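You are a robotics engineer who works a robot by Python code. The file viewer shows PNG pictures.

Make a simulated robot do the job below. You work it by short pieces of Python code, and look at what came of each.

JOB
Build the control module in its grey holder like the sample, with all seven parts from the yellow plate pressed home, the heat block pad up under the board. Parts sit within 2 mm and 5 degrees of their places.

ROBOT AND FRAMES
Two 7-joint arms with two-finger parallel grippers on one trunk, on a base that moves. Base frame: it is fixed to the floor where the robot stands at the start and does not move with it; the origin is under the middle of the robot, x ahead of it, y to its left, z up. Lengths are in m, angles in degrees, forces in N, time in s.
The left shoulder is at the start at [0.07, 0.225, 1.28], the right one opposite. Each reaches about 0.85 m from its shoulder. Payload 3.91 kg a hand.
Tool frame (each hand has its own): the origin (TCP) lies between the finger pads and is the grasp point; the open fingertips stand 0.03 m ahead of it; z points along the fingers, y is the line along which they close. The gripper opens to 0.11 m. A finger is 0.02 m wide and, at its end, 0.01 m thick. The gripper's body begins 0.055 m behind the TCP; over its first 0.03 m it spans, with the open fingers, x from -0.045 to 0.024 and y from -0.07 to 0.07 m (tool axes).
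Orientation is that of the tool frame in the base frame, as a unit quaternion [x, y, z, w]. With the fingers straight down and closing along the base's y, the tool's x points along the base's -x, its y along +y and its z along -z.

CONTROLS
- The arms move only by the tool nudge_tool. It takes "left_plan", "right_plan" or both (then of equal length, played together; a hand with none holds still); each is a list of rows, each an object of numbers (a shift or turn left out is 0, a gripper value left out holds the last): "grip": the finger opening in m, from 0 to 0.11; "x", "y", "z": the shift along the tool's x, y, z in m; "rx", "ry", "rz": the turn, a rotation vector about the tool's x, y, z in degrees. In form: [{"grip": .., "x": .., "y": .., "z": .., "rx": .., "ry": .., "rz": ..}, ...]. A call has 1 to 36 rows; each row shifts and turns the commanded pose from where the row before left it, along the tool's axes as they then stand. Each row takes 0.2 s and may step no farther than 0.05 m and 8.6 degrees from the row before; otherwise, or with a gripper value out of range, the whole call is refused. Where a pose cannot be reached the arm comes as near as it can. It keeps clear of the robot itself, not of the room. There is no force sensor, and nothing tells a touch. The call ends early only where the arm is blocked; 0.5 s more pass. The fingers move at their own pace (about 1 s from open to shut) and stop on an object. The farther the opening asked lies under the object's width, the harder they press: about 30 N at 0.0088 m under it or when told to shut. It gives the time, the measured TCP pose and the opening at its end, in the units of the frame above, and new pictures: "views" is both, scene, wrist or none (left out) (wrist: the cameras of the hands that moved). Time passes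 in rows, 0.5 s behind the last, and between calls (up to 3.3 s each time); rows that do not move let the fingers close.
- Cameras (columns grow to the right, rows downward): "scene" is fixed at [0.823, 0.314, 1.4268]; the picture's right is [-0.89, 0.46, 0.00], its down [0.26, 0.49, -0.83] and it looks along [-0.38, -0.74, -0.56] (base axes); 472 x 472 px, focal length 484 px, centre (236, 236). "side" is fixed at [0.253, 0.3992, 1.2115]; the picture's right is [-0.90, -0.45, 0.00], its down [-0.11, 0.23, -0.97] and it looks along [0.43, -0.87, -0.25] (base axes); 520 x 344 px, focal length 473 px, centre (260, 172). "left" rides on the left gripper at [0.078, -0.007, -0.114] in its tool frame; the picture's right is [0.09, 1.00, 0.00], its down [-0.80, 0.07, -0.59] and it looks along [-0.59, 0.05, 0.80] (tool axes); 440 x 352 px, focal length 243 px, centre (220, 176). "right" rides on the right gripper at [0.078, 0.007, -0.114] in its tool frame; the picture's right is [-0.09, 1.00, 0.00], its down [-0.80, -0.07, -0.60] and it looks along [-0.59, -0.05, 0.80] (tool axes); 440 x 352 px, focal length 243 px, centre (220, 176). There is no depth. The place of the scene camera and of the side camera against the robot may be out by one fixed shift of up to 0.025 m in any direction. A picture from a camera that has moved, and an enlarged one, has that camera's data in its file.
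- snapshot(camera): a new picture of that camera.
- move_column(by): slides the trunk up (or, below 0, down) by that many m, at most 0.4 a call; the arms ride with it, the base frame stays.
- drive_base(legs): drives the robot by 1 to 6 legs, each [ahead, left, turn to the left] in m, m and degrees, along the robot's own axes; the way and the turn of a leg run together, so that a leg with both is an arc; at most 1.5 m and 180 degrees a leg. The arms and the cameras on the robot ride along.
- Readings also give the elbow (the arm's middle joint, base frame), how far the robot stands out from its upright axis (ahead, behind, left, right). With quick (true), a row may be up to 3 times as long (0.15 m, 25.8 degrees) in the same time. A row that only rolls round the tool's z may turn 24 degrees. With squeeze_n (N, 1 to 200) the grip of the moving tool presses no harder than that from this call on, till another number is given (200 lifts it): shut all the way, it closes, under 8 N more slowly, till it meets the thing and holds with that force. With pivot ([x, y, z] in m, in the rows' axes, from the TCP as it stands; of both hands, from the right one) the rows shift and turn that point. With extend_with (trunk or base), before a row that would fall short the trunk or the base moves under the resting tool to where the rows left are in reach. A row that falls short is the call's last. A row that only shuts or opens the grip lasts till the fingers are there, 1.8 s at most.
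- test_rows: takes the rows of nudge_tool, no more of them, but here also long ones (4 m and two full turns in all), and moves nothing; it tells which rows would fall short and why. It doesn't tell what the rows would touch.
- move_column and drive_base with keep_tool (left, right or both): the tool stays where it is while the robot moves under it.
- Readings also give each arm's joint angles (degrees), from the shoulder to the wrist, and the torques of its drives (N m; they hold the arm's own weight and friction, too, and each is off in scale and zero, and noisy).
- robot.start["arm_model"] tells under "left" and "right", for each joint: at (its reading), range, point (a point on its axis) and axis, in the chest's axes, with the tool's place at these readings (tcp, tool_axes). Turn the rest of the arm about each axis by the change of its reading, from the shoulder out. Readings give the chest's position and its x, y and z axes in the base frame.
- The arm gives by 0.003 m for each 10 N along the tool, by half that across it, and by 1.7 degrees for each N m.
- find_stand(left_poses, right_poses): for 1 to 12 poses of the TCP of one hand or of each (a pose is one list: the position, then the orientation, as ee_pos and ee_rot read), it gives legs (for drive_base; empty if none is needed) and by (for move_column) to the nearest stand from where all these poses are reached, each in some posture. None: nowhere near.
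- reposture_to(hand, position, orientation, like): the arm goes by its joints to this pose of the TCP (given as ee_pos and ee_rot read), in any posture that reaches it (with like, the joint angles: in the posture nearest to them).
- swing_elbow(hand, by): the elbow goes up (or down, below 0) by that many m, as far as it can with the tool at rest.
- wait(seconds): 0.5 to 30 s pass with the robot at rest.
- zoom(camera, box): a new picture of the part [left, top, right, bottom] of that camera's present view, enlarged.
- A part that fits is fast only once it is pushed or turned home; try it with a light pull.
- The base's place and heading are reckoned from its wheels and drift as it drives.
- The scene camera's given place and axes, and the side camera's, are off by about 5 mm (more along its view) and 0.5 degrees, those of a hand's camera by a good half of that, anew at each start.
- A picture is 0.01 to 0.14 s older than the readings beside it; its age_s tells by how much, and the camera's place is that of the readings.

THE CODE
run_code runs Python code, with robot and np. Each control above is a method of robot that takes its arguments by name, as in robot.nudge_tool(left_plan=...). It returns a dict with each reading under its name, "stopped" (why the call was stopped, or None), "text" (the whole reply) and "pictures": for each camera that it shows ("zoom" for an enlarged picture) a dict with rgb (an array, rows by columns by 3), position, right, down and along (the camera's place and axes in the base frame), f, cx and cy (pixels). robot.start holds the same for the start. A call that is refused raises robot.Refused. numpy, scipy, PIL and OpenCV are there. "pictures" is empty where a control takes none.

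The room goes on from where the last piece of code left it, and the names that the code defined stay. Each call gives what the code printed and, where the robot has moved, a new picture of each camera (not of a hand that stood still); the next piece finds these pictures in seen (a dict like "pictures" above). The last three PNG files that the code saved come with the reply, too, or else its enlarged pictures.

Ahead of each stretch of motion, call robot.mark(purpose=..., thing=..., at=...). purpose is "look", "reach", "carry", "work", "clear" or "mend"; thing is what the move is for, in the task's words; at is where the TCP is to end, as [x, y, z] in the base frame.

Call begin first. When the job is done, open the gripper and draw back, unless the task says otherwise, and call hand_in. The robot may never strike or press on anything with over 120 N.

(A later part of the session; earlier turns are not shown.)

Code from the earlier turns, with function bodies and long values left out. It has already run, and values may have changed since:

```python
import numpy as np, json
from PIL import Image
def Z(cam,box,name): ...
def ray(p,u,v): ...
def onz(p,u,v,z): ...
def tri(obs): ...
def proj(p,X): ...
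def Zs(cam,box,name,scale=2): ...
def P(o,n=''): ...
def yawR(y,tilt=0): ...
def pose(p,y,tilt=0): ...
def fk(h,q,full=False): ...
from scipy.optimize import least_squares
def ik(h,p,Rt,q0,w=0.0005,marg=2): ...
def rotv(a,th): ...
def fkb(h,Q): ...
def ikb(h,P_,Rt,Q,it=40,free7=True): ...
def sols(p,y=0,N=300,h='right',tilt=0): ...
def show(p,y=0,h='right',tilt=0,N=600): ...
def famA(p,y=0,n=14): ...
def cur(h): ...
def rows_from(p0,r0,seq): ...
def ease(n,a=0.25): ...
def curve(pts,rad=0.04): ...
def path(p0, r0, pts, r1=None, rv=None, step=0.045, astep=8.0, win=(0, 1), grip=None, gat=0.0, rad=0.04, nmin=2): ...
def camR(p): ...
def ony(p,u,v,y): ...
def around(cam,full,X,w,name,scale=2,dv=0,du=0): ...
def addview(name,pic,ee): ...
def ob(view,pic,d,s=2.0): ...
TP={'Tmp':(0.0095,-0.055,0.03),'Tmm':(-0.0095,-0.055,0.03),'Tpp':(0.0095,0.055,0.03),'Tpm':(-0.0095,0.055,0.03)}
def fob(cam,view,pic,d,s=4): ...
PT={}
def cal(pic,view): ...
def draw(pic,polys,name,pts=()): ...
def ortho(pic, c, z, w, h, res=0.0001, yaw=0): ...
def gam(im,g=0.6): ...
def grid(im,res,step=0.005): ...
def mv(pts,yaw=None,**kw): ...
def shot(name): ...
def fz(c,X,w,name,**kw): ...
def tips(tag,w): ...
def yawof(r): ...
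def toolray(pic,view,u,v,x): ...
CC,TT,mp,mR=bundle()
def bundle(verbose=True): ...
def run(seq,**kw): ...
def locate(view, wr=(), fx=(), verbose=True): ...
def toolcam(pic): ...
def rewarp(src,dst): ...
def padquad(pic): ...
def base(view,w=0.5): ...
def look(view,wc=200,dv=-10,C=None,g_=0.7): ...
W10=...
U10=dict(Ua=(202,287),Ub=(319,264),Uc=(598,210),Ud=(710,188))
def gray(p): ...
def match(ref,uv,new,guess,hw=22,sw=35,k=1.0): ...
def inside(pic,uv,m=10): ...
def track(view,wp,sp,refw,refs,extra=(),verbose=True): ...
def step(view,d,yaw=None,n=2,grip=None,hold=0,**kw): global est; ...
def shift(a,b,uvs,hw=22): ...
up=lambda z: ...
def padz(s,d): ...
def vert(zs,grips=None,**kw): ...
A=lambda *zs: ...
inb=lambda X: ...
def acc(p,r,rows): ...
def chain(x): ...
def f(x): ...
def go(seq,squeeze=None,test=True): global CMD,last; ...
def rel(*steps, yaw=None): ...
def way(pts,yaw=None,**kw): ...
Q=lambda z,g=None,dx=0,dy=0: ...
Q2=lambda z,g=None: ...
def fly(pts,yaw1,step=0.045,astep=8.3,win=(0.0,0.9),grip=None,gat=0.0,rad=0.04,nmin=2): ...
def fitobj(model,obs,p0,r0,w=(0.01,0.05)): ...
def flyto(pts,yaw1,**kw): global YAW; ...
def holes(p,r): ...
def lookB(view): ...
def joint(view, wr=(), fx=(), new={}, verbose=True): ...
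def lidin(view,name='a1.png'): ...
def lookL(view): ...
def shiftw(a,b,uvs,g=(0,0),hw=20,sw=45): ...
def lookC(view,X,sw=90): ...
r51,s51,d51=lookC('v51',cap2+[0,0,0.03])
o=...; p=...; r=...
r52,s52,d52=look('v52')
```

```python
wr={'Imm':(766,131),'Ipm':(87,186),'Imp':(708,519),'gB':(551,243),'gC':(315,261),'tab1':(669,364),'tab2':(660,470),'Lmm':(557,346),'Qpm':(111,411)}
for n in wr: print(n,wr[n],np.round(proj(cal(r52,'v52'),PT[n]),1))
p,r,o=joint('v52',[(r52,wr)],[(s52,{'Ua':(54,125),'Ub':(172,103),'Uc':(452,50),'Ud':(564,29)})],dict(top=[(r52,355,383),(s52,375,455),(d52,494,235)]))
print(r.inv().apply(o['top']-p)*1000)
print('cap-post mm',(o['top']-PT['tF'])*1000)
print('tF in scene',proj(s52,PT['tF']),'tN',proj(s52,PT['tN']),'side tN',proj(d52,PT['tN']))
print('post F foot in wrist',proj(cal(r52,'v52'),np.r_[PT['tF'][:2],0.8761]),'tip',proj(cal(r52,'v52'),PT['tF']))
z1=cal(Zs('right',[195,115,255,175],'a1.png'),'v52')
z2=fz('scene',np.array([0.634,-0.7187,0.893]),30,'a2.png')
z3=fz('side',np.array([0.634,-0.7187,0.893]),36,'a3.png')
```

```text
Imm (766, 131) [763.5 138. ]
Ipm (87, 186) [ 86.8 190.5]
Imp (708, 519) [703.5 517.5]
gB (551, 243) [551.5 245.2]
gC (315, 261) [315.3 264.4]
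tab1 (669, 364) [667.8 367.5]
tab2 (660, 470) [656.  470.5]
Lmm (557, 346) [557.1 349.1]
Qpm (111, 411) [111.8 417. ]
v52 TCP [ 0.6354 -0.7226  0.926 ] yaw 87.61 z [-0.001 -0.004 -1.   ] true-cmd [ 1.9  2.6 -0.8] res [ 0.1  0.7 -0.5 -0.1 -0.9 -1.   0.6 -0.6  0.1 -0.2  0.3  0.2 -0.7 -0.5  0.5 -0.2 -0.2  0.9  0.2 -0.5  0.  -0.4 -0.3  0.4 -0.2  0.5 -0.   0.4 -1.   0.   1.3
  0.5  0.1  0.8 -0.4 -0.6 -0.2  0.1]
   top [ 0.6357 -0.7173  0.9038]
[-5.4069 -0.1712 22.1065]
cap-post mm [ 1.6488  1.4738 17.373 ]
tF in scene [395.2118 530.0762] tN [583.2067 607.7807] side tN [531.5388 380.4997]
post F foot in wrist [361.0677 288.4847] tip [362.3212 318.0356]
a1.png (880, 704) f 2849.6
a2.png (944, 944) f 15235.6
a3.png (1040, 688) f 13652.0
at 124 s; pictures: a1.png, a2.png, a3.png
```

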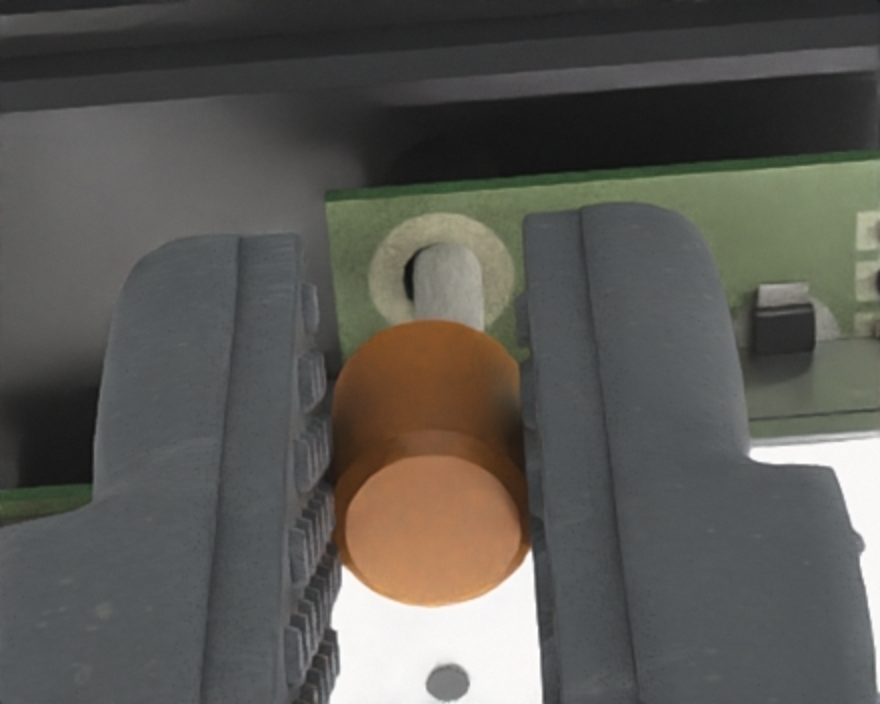

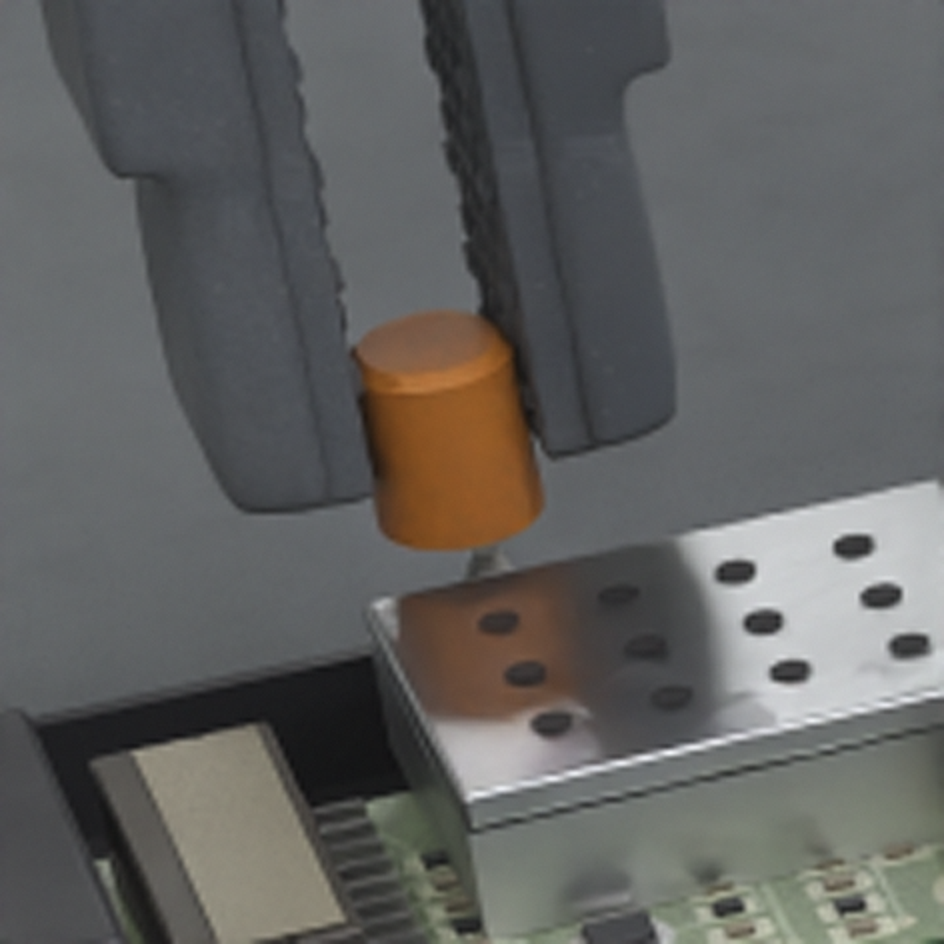

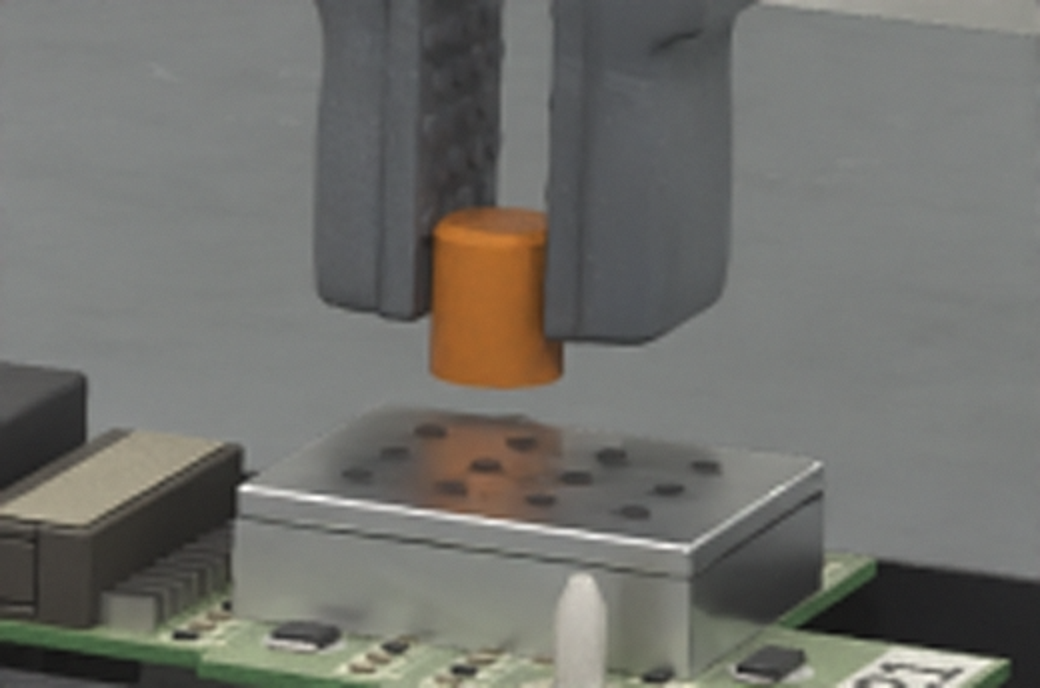

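```python
PT['footF']=np.r_[PT['tF'][:2],0.8761];PT['footN']=np.r_[PT['tN'][:2],0.8761]
p,r,o=joint('v52',[(r52,wr),(z1,{'footF':(447,272),'gC':(327,203)})],[(s52,{'Ua':(54,125),'Ub':(172,103),'Uc':(452,50),'Ud':(564,29)})],dict(top=[(z1,433,523),(z2,434,343),(z3,497,221)],bot=[(z2,461,509),(z3,497,372)]))
print(r.inv().apply(o['top']-p)*1000,r.inv().apply(o['bot']-p)*1000)
print('cap-post mm',(o['top']-PT['tF'])*1000,(o['bot']-PT['tF'])*1000)
print('tF scene',proj(z2,PT['tF']),'tN side',proj(z3,PT['tN']), 'foot',proj(cal(z1,'v52'),PT['footF']))
for n in ['m_pm','m_pp','m_mm','m_mp']: print(n,proj(z2,PT[n]),proj(z3,PT[n]))
```

```text
v52 TCP [ 0.6353 -0.7226  0.9259] yaw 87.59 z [-0.0011 -0.0039 -1.    ] true-cmd [ 1.8  2.6 -0.9] res [ 0.1  0.8 -0.6  0.1 -0.9 -1.   0.6 -0.5  0.  -0.1  0.3  0.3 -0.8 -0.5  0.5 -0.1 -0.2  1.   0.2  0.1 -0.1 -0.8  0.3 -0.5  0.1 -0.4 -0.3  0.4 -0.2  0.5  0.1
  0.2 -1.4  0.2  1.1  0.3 -0.   0.3  0.2 -0.3  0.1  0.7 -0.4 -0.5 -0.1  0. ]
   top [ 0.6356 -0.7177  0.9042]
   bot [ 0.6356 -0.7178  0.8906]
[-4.9563 -0.098  21.684 ] [-4.9999 -0.0563 35.3439]
cap-post mm [ 1.5212  0.9751 17.7672] [1.4662 0.9677 4.1073]
tF scene [486.9236 549.6886] tN side [582.6221 577.0169] foot [448.2489 272.7308]
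m_pm [501.6769 621.7101] [431.7002 431.0301]
m_pp [552.5436 722.4729] [357.9019 475.0884]
m_mm [853.1971 545.0357] [704.831  467.1372]
m_mp [907.8603 643.8318] [633.6795 511.8349]
at 124 s; pictures: none, as the robot has not moved
```

```python
TP['cap']=(-0.0050,-0.0001,0.0217)
go(rel((-1.5,-1.2,-1.5),(-1.5,-1.2,-3.2),(-1.5,-1.2,-3.2)))
def lookcap(view,X,refs):
    w=shot(view)
    a=cal(Zs('right',[195,115,255,175],'a1.png'),view)
    b=fz('scene',X,30,'a2.png');c=fz('side',X,36,'a3.png')
    return a,b,c
XF=np.array([0.634,-0.7187,0.893])
y1,y2,y3=lookcap('v53',XF,None)
print('scene',shiftw(z2,y2,[(434,343),(550,450),(240,500)],g=(15,35)))
print('side',shiftw(z3,y3,[(445,225),(555,335),(330,295)],g=(15,35)))
print('wrist',shiftw(z1,y1,[(420,255),(335,200),(785,320)],g=(-10,25)))
```

```text
rows 3 t 124.5 stopped None cmd [ 0.632  -0.7264  0.9236] read-cmd mm [ 1.1 -0.9  0.9] rot [0.   0.   0.03] grip 0.0112
  q [80.2, 66.2, -115.2, 45.4, -61.3, 20.1, -12.3] tq [12.79, 1.82, 5.01, -2.98, -0.02, -0.11, -0.15]
a1.png (880, 704) f 2849.6
a2.png (944, 944) f 15235.6
a3.png (1040, 688) f 13652.0
scene [array([ 8.3, 20.4]), array([38.8, 15.8]), array([40.7, 15.3])]
side [array([41. , 31.5]), array([39.1, 32.6]), array([41. , 32.9])]
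wrist [array([-39. ,  60.4]), array([-18.7,  61.1]), array([-27.7,  48.8])]
at 125 s; pictures: scene, right, side, a1.png, a2.png, a3.png
```

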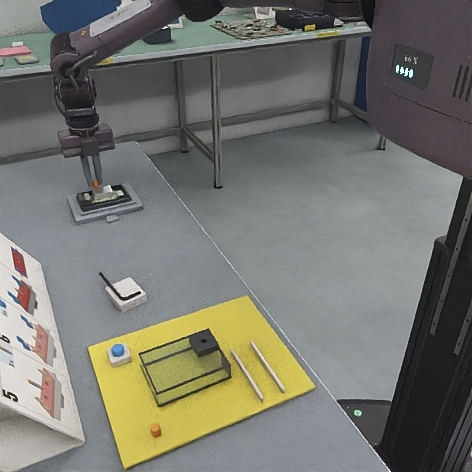

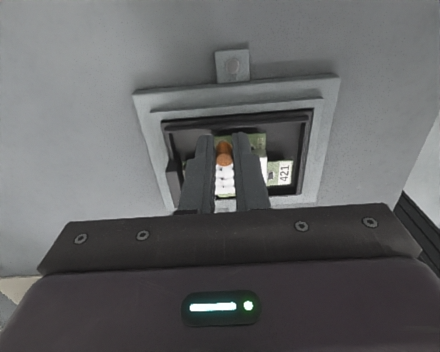

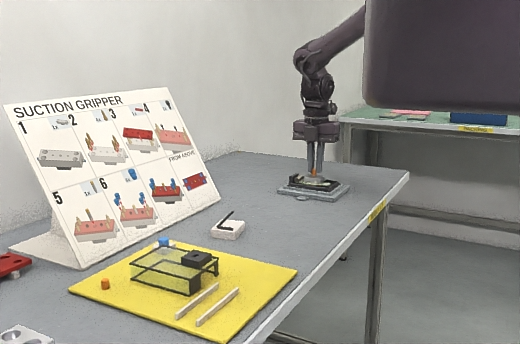

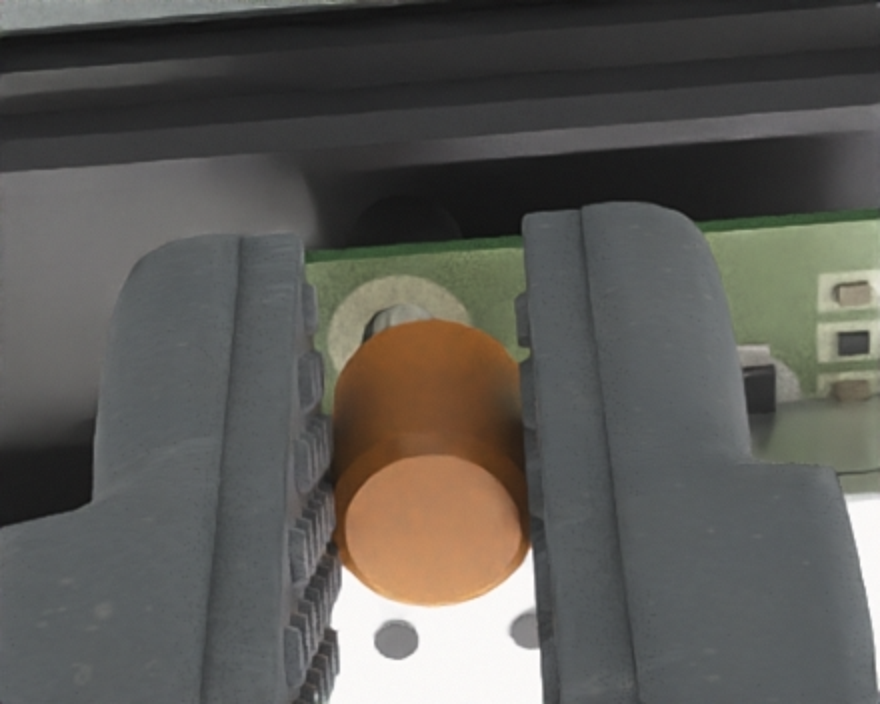

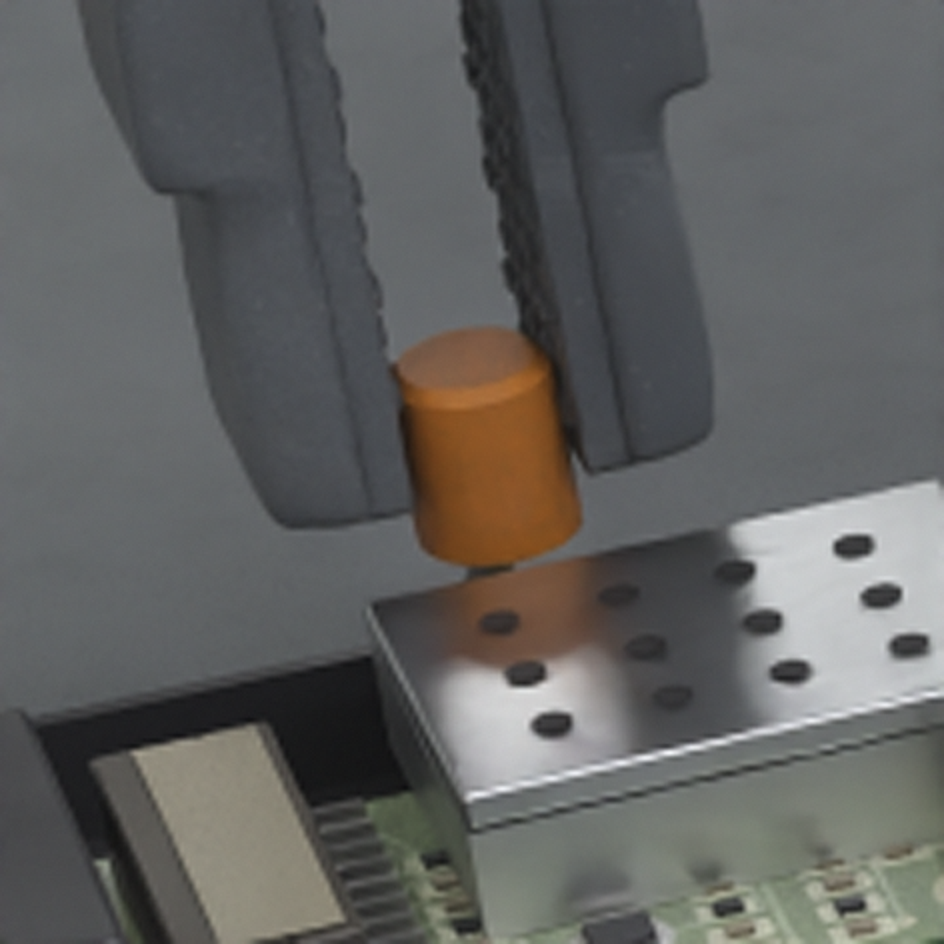

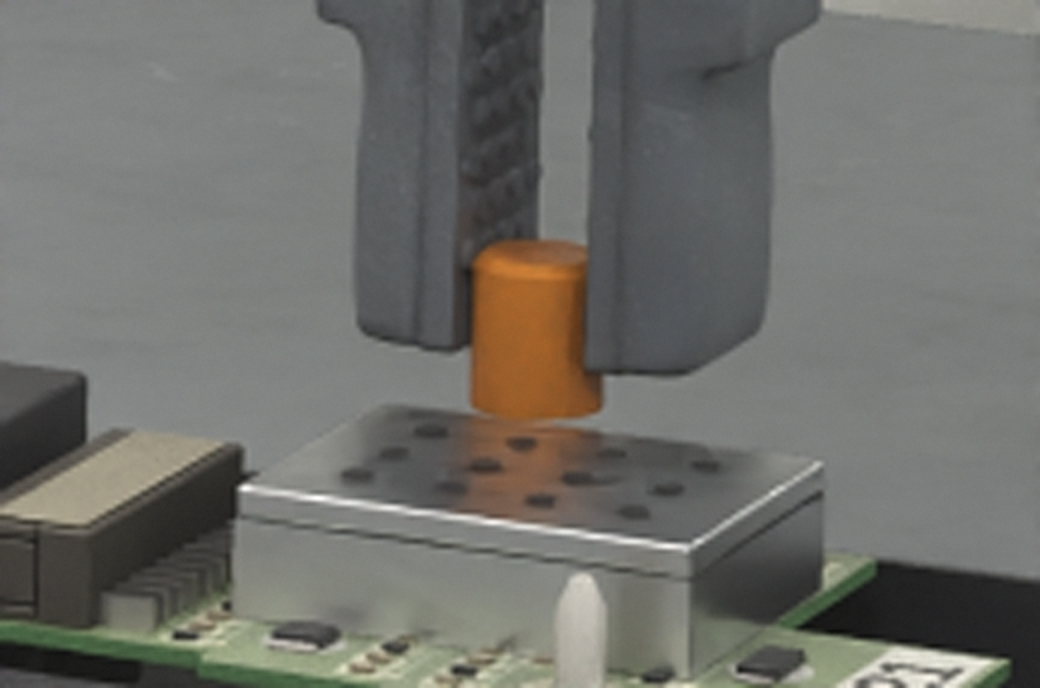

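```python
def solve_shift(fixed,wrist=()):
    # fixed: [(pic,X,(du,dv))] a point riding with the hand; wrist: [(pic,X,(du,dv))] a world point seen from the hand
    def f(d):
        res=[]
        for pic,X,s in fixed: res+=list((proj(pic,X+d)-proj(pic,X)-s)/1.0)
        for pic,X,s in wrist: res+=list((proj(pic,X-d)-proj(pic,X)-s)/1.5)
        return res
    s=least_squares(f,np.zeros(3),x_scale=1e-3);print('shift mm',np.round(s.x*1000,2),'res',np.round(s.fun,1));return s.x
bot52=o['bot'].copy()
d=solve_shift([(z2,bot52,(39.5,15.6)),(z3,bot52,(40.5,32.3))],[(cal(z1,'v52'),PT['footF'],(-41,63))])
print('cap bottom - post tip',(bot52+d-PT['tF'])*1000)
```

```text
shift mm [-3.   -2.46 -3.22] res [ 0.1 -0.1 -0.3  0.1 -0.2  0.1]
cap bottom - post tip [-1.5315 -1.4879  0.8832]
at 125 s; pictures: none, as the robot has not moved
```

```python
bot53=bot52+d
go(rel((1.3,1.3,0),(1.3,1.3,0)))
x1,x2,x3=lookcap('v54',XF,None)
a=shiftw(y2,x2,[(590,465),(280,515),(700,80)],g=(-15,0));b=shiftw(y3,x3,[(485,255),(595,365),(370,325)],g=(-15,0))
print(a,b)
d=solve_shift([(y2,bot53,np.nanmedian(a,0)),(y3,bot53,np.nanmedian(b,0))])
print('cap bottom - post tip',(bot53+d-PT['tF'])*1000)
```

```text
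rows 2 t 125.2 stopped None cmd [ 0.6333 -0.7251  0.9236] read-cmd mm [ 2.2 -0.1  0.8] rot [-0.08  0.08  0.03] grip 0.0112
  q [80.3, 66.1, -115.0, 45.8, -61.5, 19.8, -12.0] tq [13.08, 2.52, 4.92, -2.82, -0.12, -0.04, -0.13]
a1.png (880, 704) f 2849.6
a2.png (944, 944) f 15235.6
a3.png (1040, 688) f 13652.0
[array([-20.9,  14.6]), array([-21.9,  15. ]), array([-21. ,  14.6])] [array([-31.4,   1.1]), array([-30.1,  -0. ]), array([-30.3,  -0.2])]
shift mm [2.06 2.16 0.32] res [-0.1  0.4  0.3 -0.4]
cap bottom - post tip [0.531  0.6738 1.201 ]
at 125 s; pictures: scene, side, a1.png, a2.png, a3.png
```

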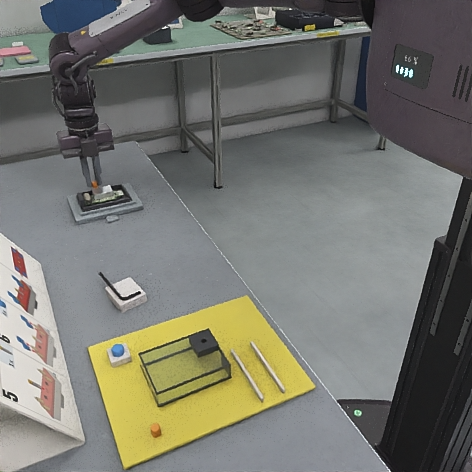

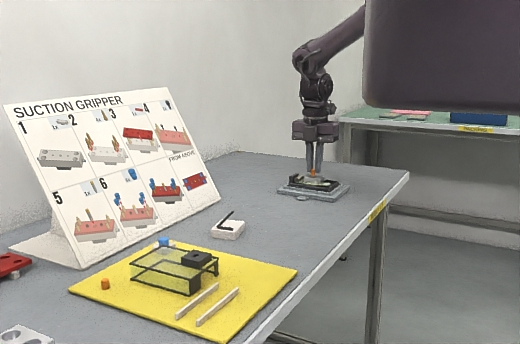

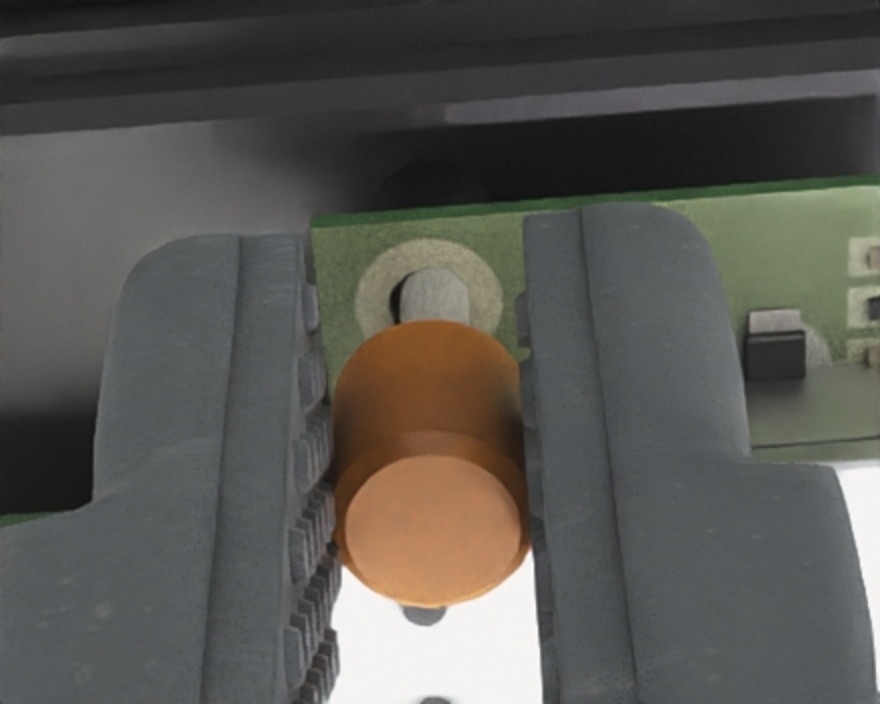

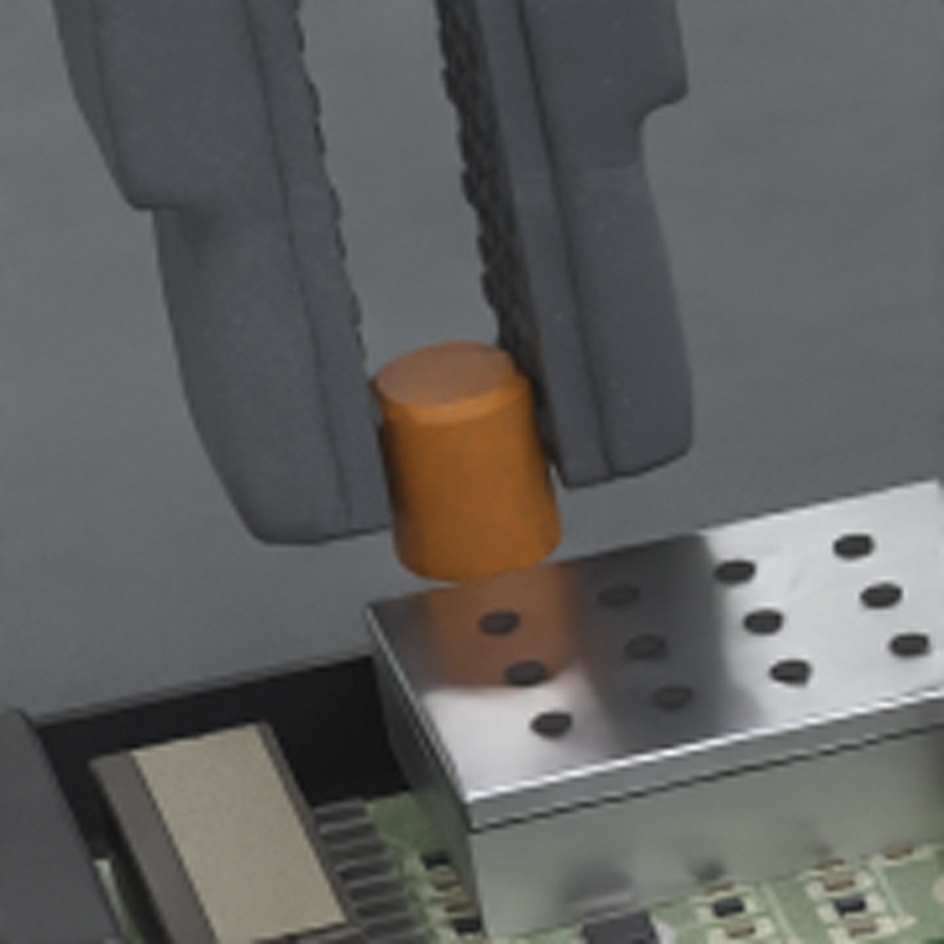

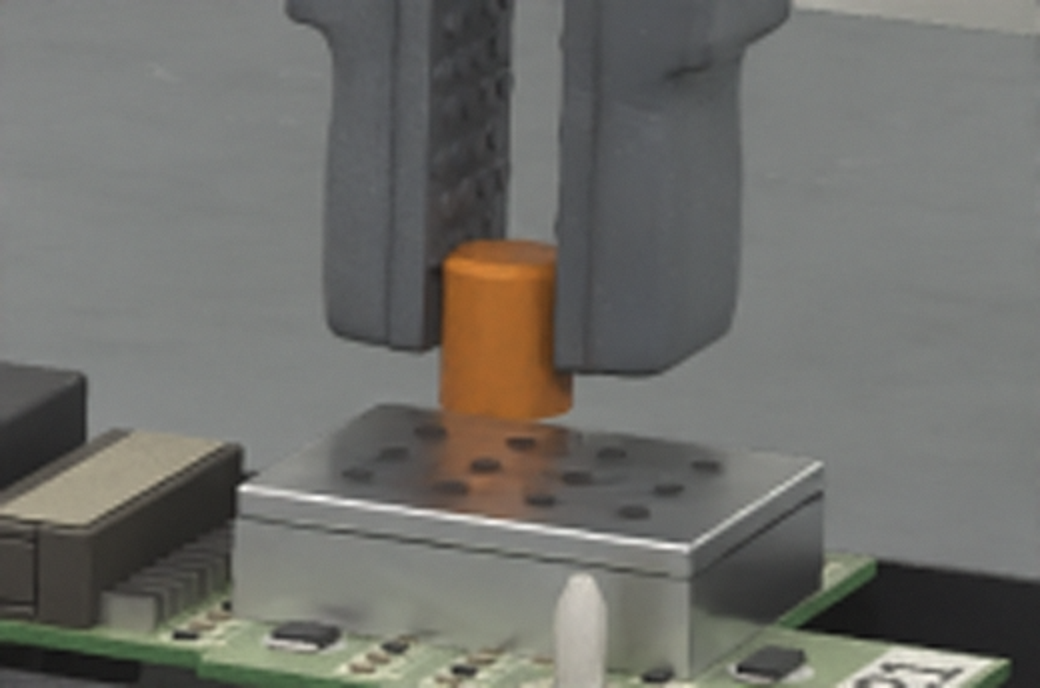

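```python
bot54=bot53+d
go(rel((-0.2,-0.3,-2.5),(-0.2,-0.3,-5),(-0.2,-0.3,-7.5),(-0.2,-0.3,-7.5)))
y1,y2,y3=lookcap('v55',XF,None)
a=shiftw(x2,y2,[(570,480),(660,100),(160,200)],g=(20,75));b=shiftw(x3,y3,[(455,255),(340,325),(710,70)],g=(0,85))
print(a,b)
d=solve_shift([(y2,bot54,np.nanmedian(a,0)),(y3,bot54,np.nanmedian(b,0))])
print('cap bottom - post tip',(bot54+d-PT['tF'])*1000)
```

```text
rows 4 t 126.1 stopped None cmd [ 0.6331 -0.7254  0.9161] read-cmd mm [ 1.6 -1.1 -1. ] rot [-0.08  0.08  0.03] grip 0.0112
  q [78.5, 65.1, -115.0, 44.1, -60.1, 20.9, -11.9] tq [13.17, 2.89, 4.97, -2.39, -0.05, -0.26, -0.07]
a1.png (880, 704) f 2849.6
a2.png (944, 944) f 15235.6
a3.png (1040, 688) f 13652.0
[array([63.9, 58.5]), array([25.7, 99.8]), array([ 26.8, 102.9])] [array([ 9.1, 94.2]), array([ 6.4, 85.9]), array([ 5.5, 96.8])]
shift mm [-0.64 -0.65 -8.79] res [ 0. -0. -0.  0.]
cap bottom - post tip [-0.1072  0.0209 -7.5931]
at 126 s; pictures: scene, right, side, a1.png, a2.png, a3.png
```

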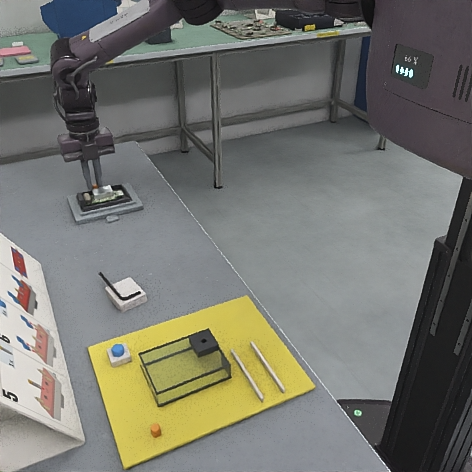

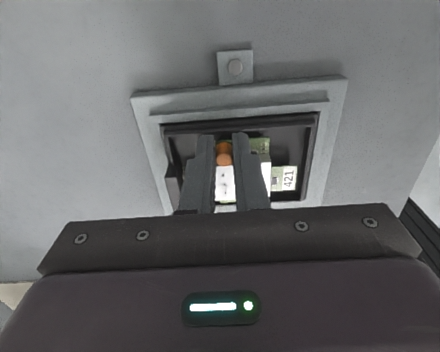

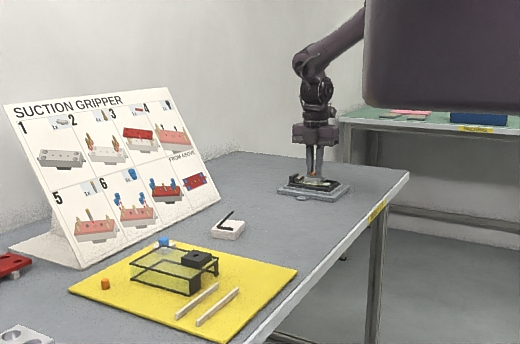

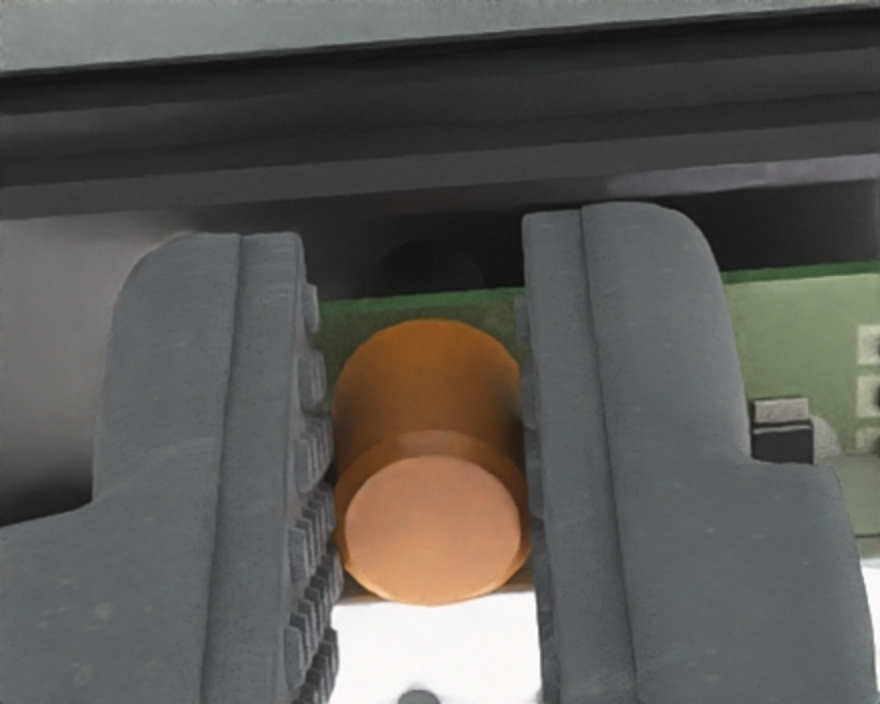

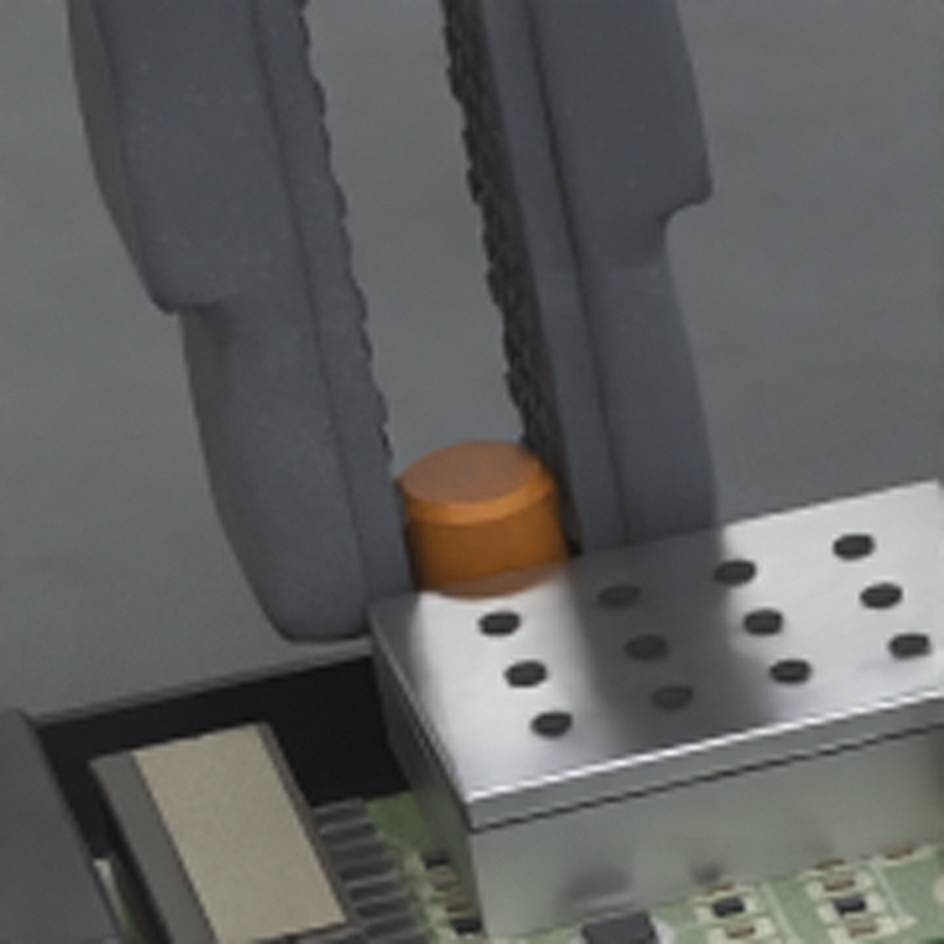

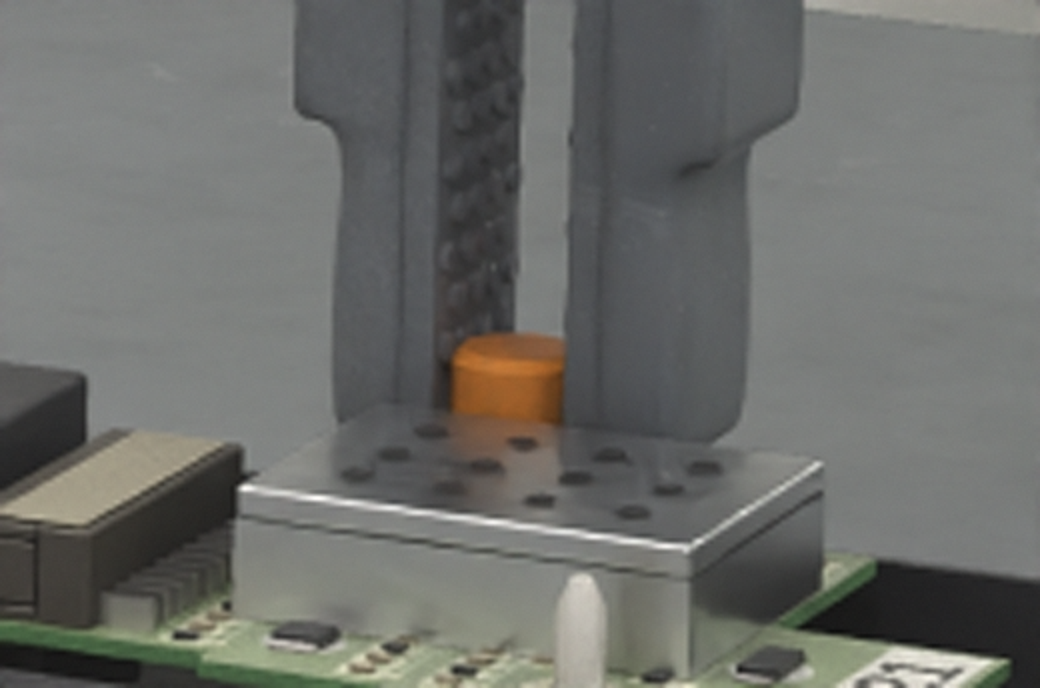

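```python
bot55=bot54+d
robot.mark(purpose='work',thing='first orange cap',at=[0.634,-0.7237,0.911])
go(rel((0,0,-4),(0,0,-8),(0,0,-12),(0,0,-14.5),(0,0,-14.5),(0,0,-14.5)))
x1,x2,x3=lookcap('v56',XF,None)
def capshift(y2,x2,y3,x3,X,g2=(8,35),g3=(0,35)):
    a=shiftw(y2,x2,[(480,490)],g=g2,hw=45,sw=40);b=shiftw(y3,x3,[(500,355)],g=g3,hw=30,sw=40)
    af=shiftw(y2,x2,[(685,205),(180,305)],g=g2,hw=30,sw=40);bf=shiftw(y3,x3,[(320,115),(710,165)],g=g3,hw=30,sw=40)
    print('cap',a,b,'fingers',af,bf)
    return solve_shift([(y2,X,a[0]),(y3,X,b[0])]),solve_shift([(y2,X,np.nanmean(af,0)),(y3,X,np.nanmean(bf,0))])
d,df=capshift(y2,x2,y3,x3,bot55)
print('cap bottom',bot55+d)
```

```text
rows 6 t 127.4 stopped None cmd [ 0.6331 -0.7254  0.9016] read-cmd mm [0.4 0.3 8.8] rot [-0.17 -0.16 -0.13] grip 0.0112
  q [76.9, 63.7, -114.9, 41.8, -59.1, 22.1, -11.8] tq [5.76, -1.14, 1.83, 0.27, 0.21, 0.32, -0.1]
a1.png (880, 704) f 2849.6
a2.png (944, 944) f 15235.6
a3.png (1040, 688) f 13652.0
cap [array([ 9.9, 29. ])] [array([ 0.2, 25.5])] fingers [array([13. , 49.7]), array([11.7, 46.9])] [array([ 1.1, 41.9]), array([ 2.3, 45.9])]
shift mm [-0.23  0.45 -2.25] res [ 0.  -0.3 -0.2  0.3]
shift mm [-0.24 -0.06 -4.1 ] res [ 0.1 -0.5 -0.3  0.5]
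cap bottom [ 0.6337 -0.7183  0.8766]
at 127 s; pictures: scene, right, side, a1.png, a2.png, a3.png
```

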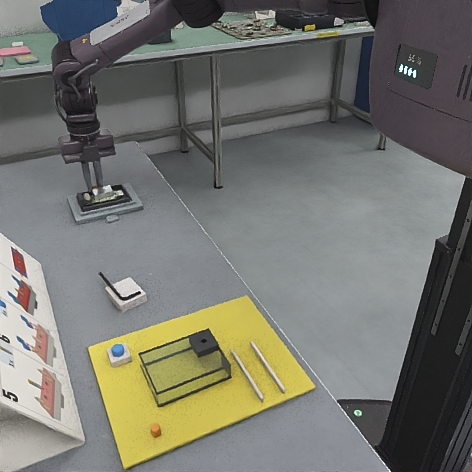

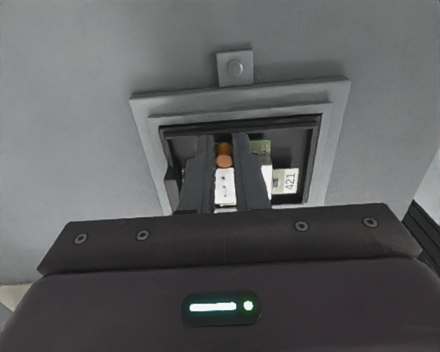

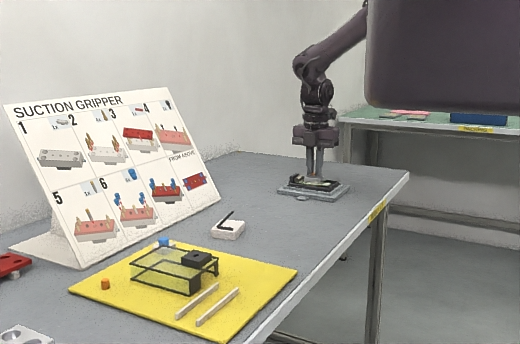

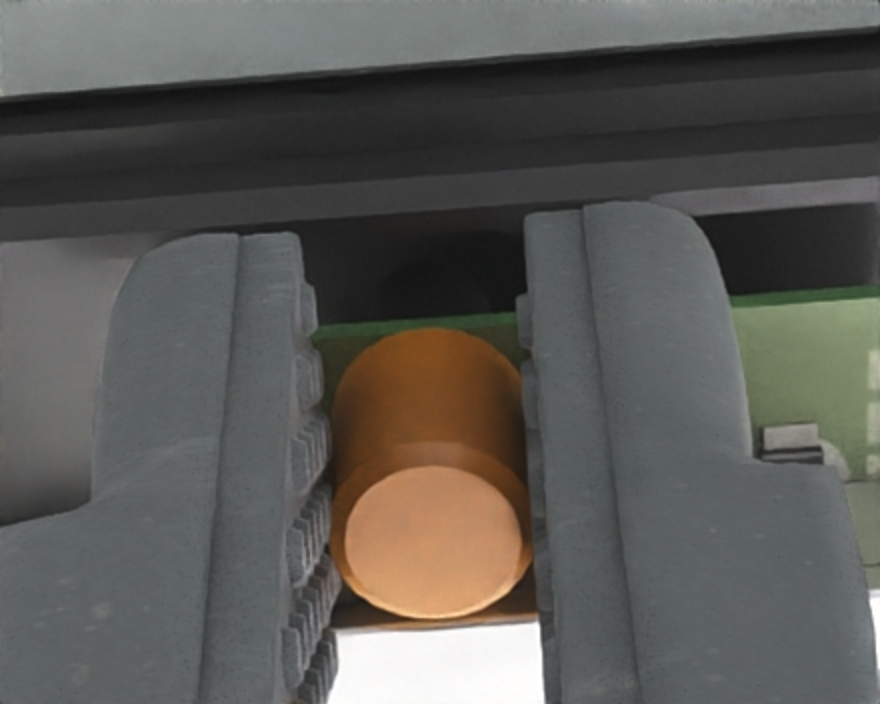

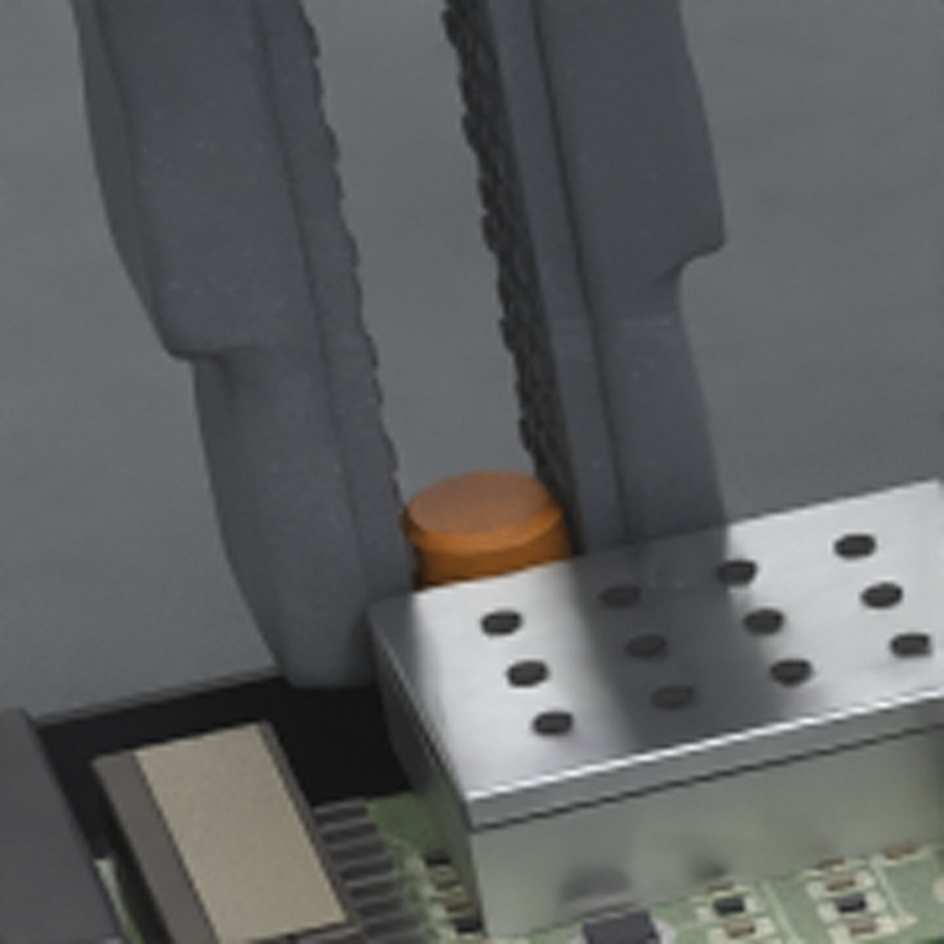

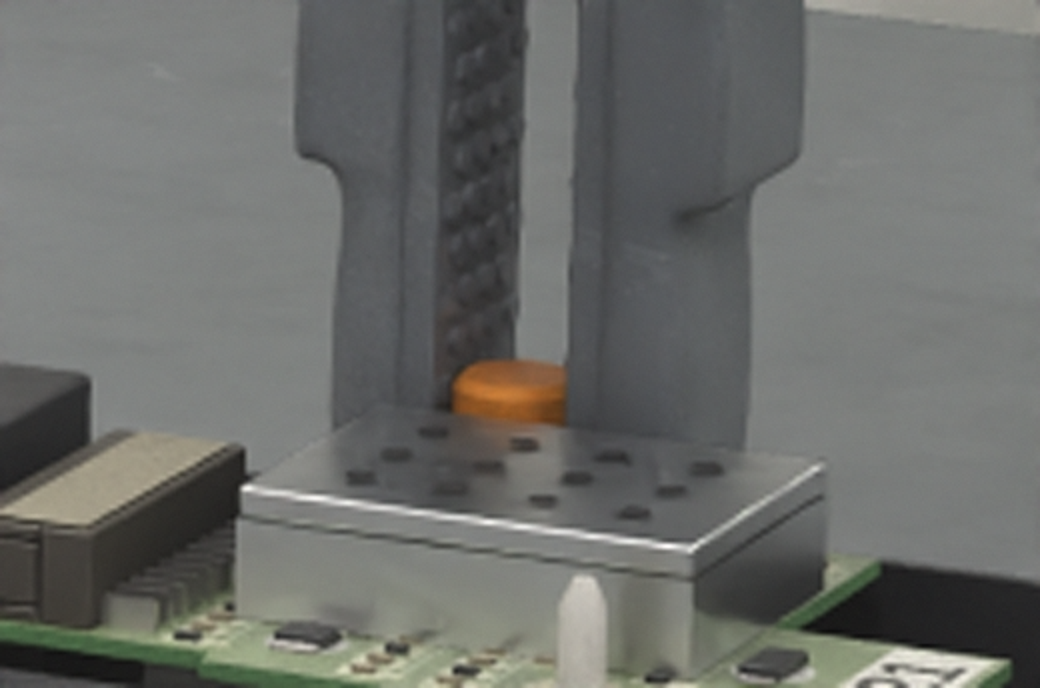

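```python
bot56=bot55+d
go(rel((0,0,-2.5),(0,0,-2.5),(0,0,4),(0,0,9),(0,0,12),(0,0,12)))
y1,y2,y3=lookcap('v57',XF,None)
d,df=capshift(x2,y2,x3,y3,bot56,g2=(-8,-30),g3=(0,-30))
print('lid/post/port shifts',shiftw(x3,y3,[(585,590),(250,490),(690,550),(70,380),(870,570)],g=(0,-15)))
```

```text
rows 6 t 128.8 stopped None cmd [ 0.6331 -0.7254  0.9136] read-cmd mm [ 0.  -0.6 -2.1] rot [-0.17 -0.16 -0.13] grip 0.0107
  q [77.9, 65.7, -114.3, 44.8, -59.6, 20.3, -11.8] tq [12.25, 4.05, 4.67, -3.27, -0.43, -0.16, -0.15]
a1.png (880, 704) f 2849.6
a2.png (944, 944) f 15235.6
a3.png (1040, 688) f 13652.0
cap [array([  3.4, -39.9])] [array([ 14.2, -30.4])] fingers [array([ -7. , -34.1]), array([ 10.8, -18.6])] [array([ 13. , -12.2]), array([ 10.2, -13.6])]
shift mm [-0.94 -0.85  2.7 ] res [ 0.  -0.2 -0.1  0.2]
shift mm [-0.68 -1.42  1.15] res [-0.4  2.3  1.4 -2.4]
lid/post/port shifts [array([ 15.2, -23.9]), array([ 14.4, -28.4]), array([ 15.9, -21.7]), array([ 14.1, -34.4]), array([ 14.2, -26.6])]
at 129 s; pictures: scene, side, a1.png, a2.png, a3.png
```

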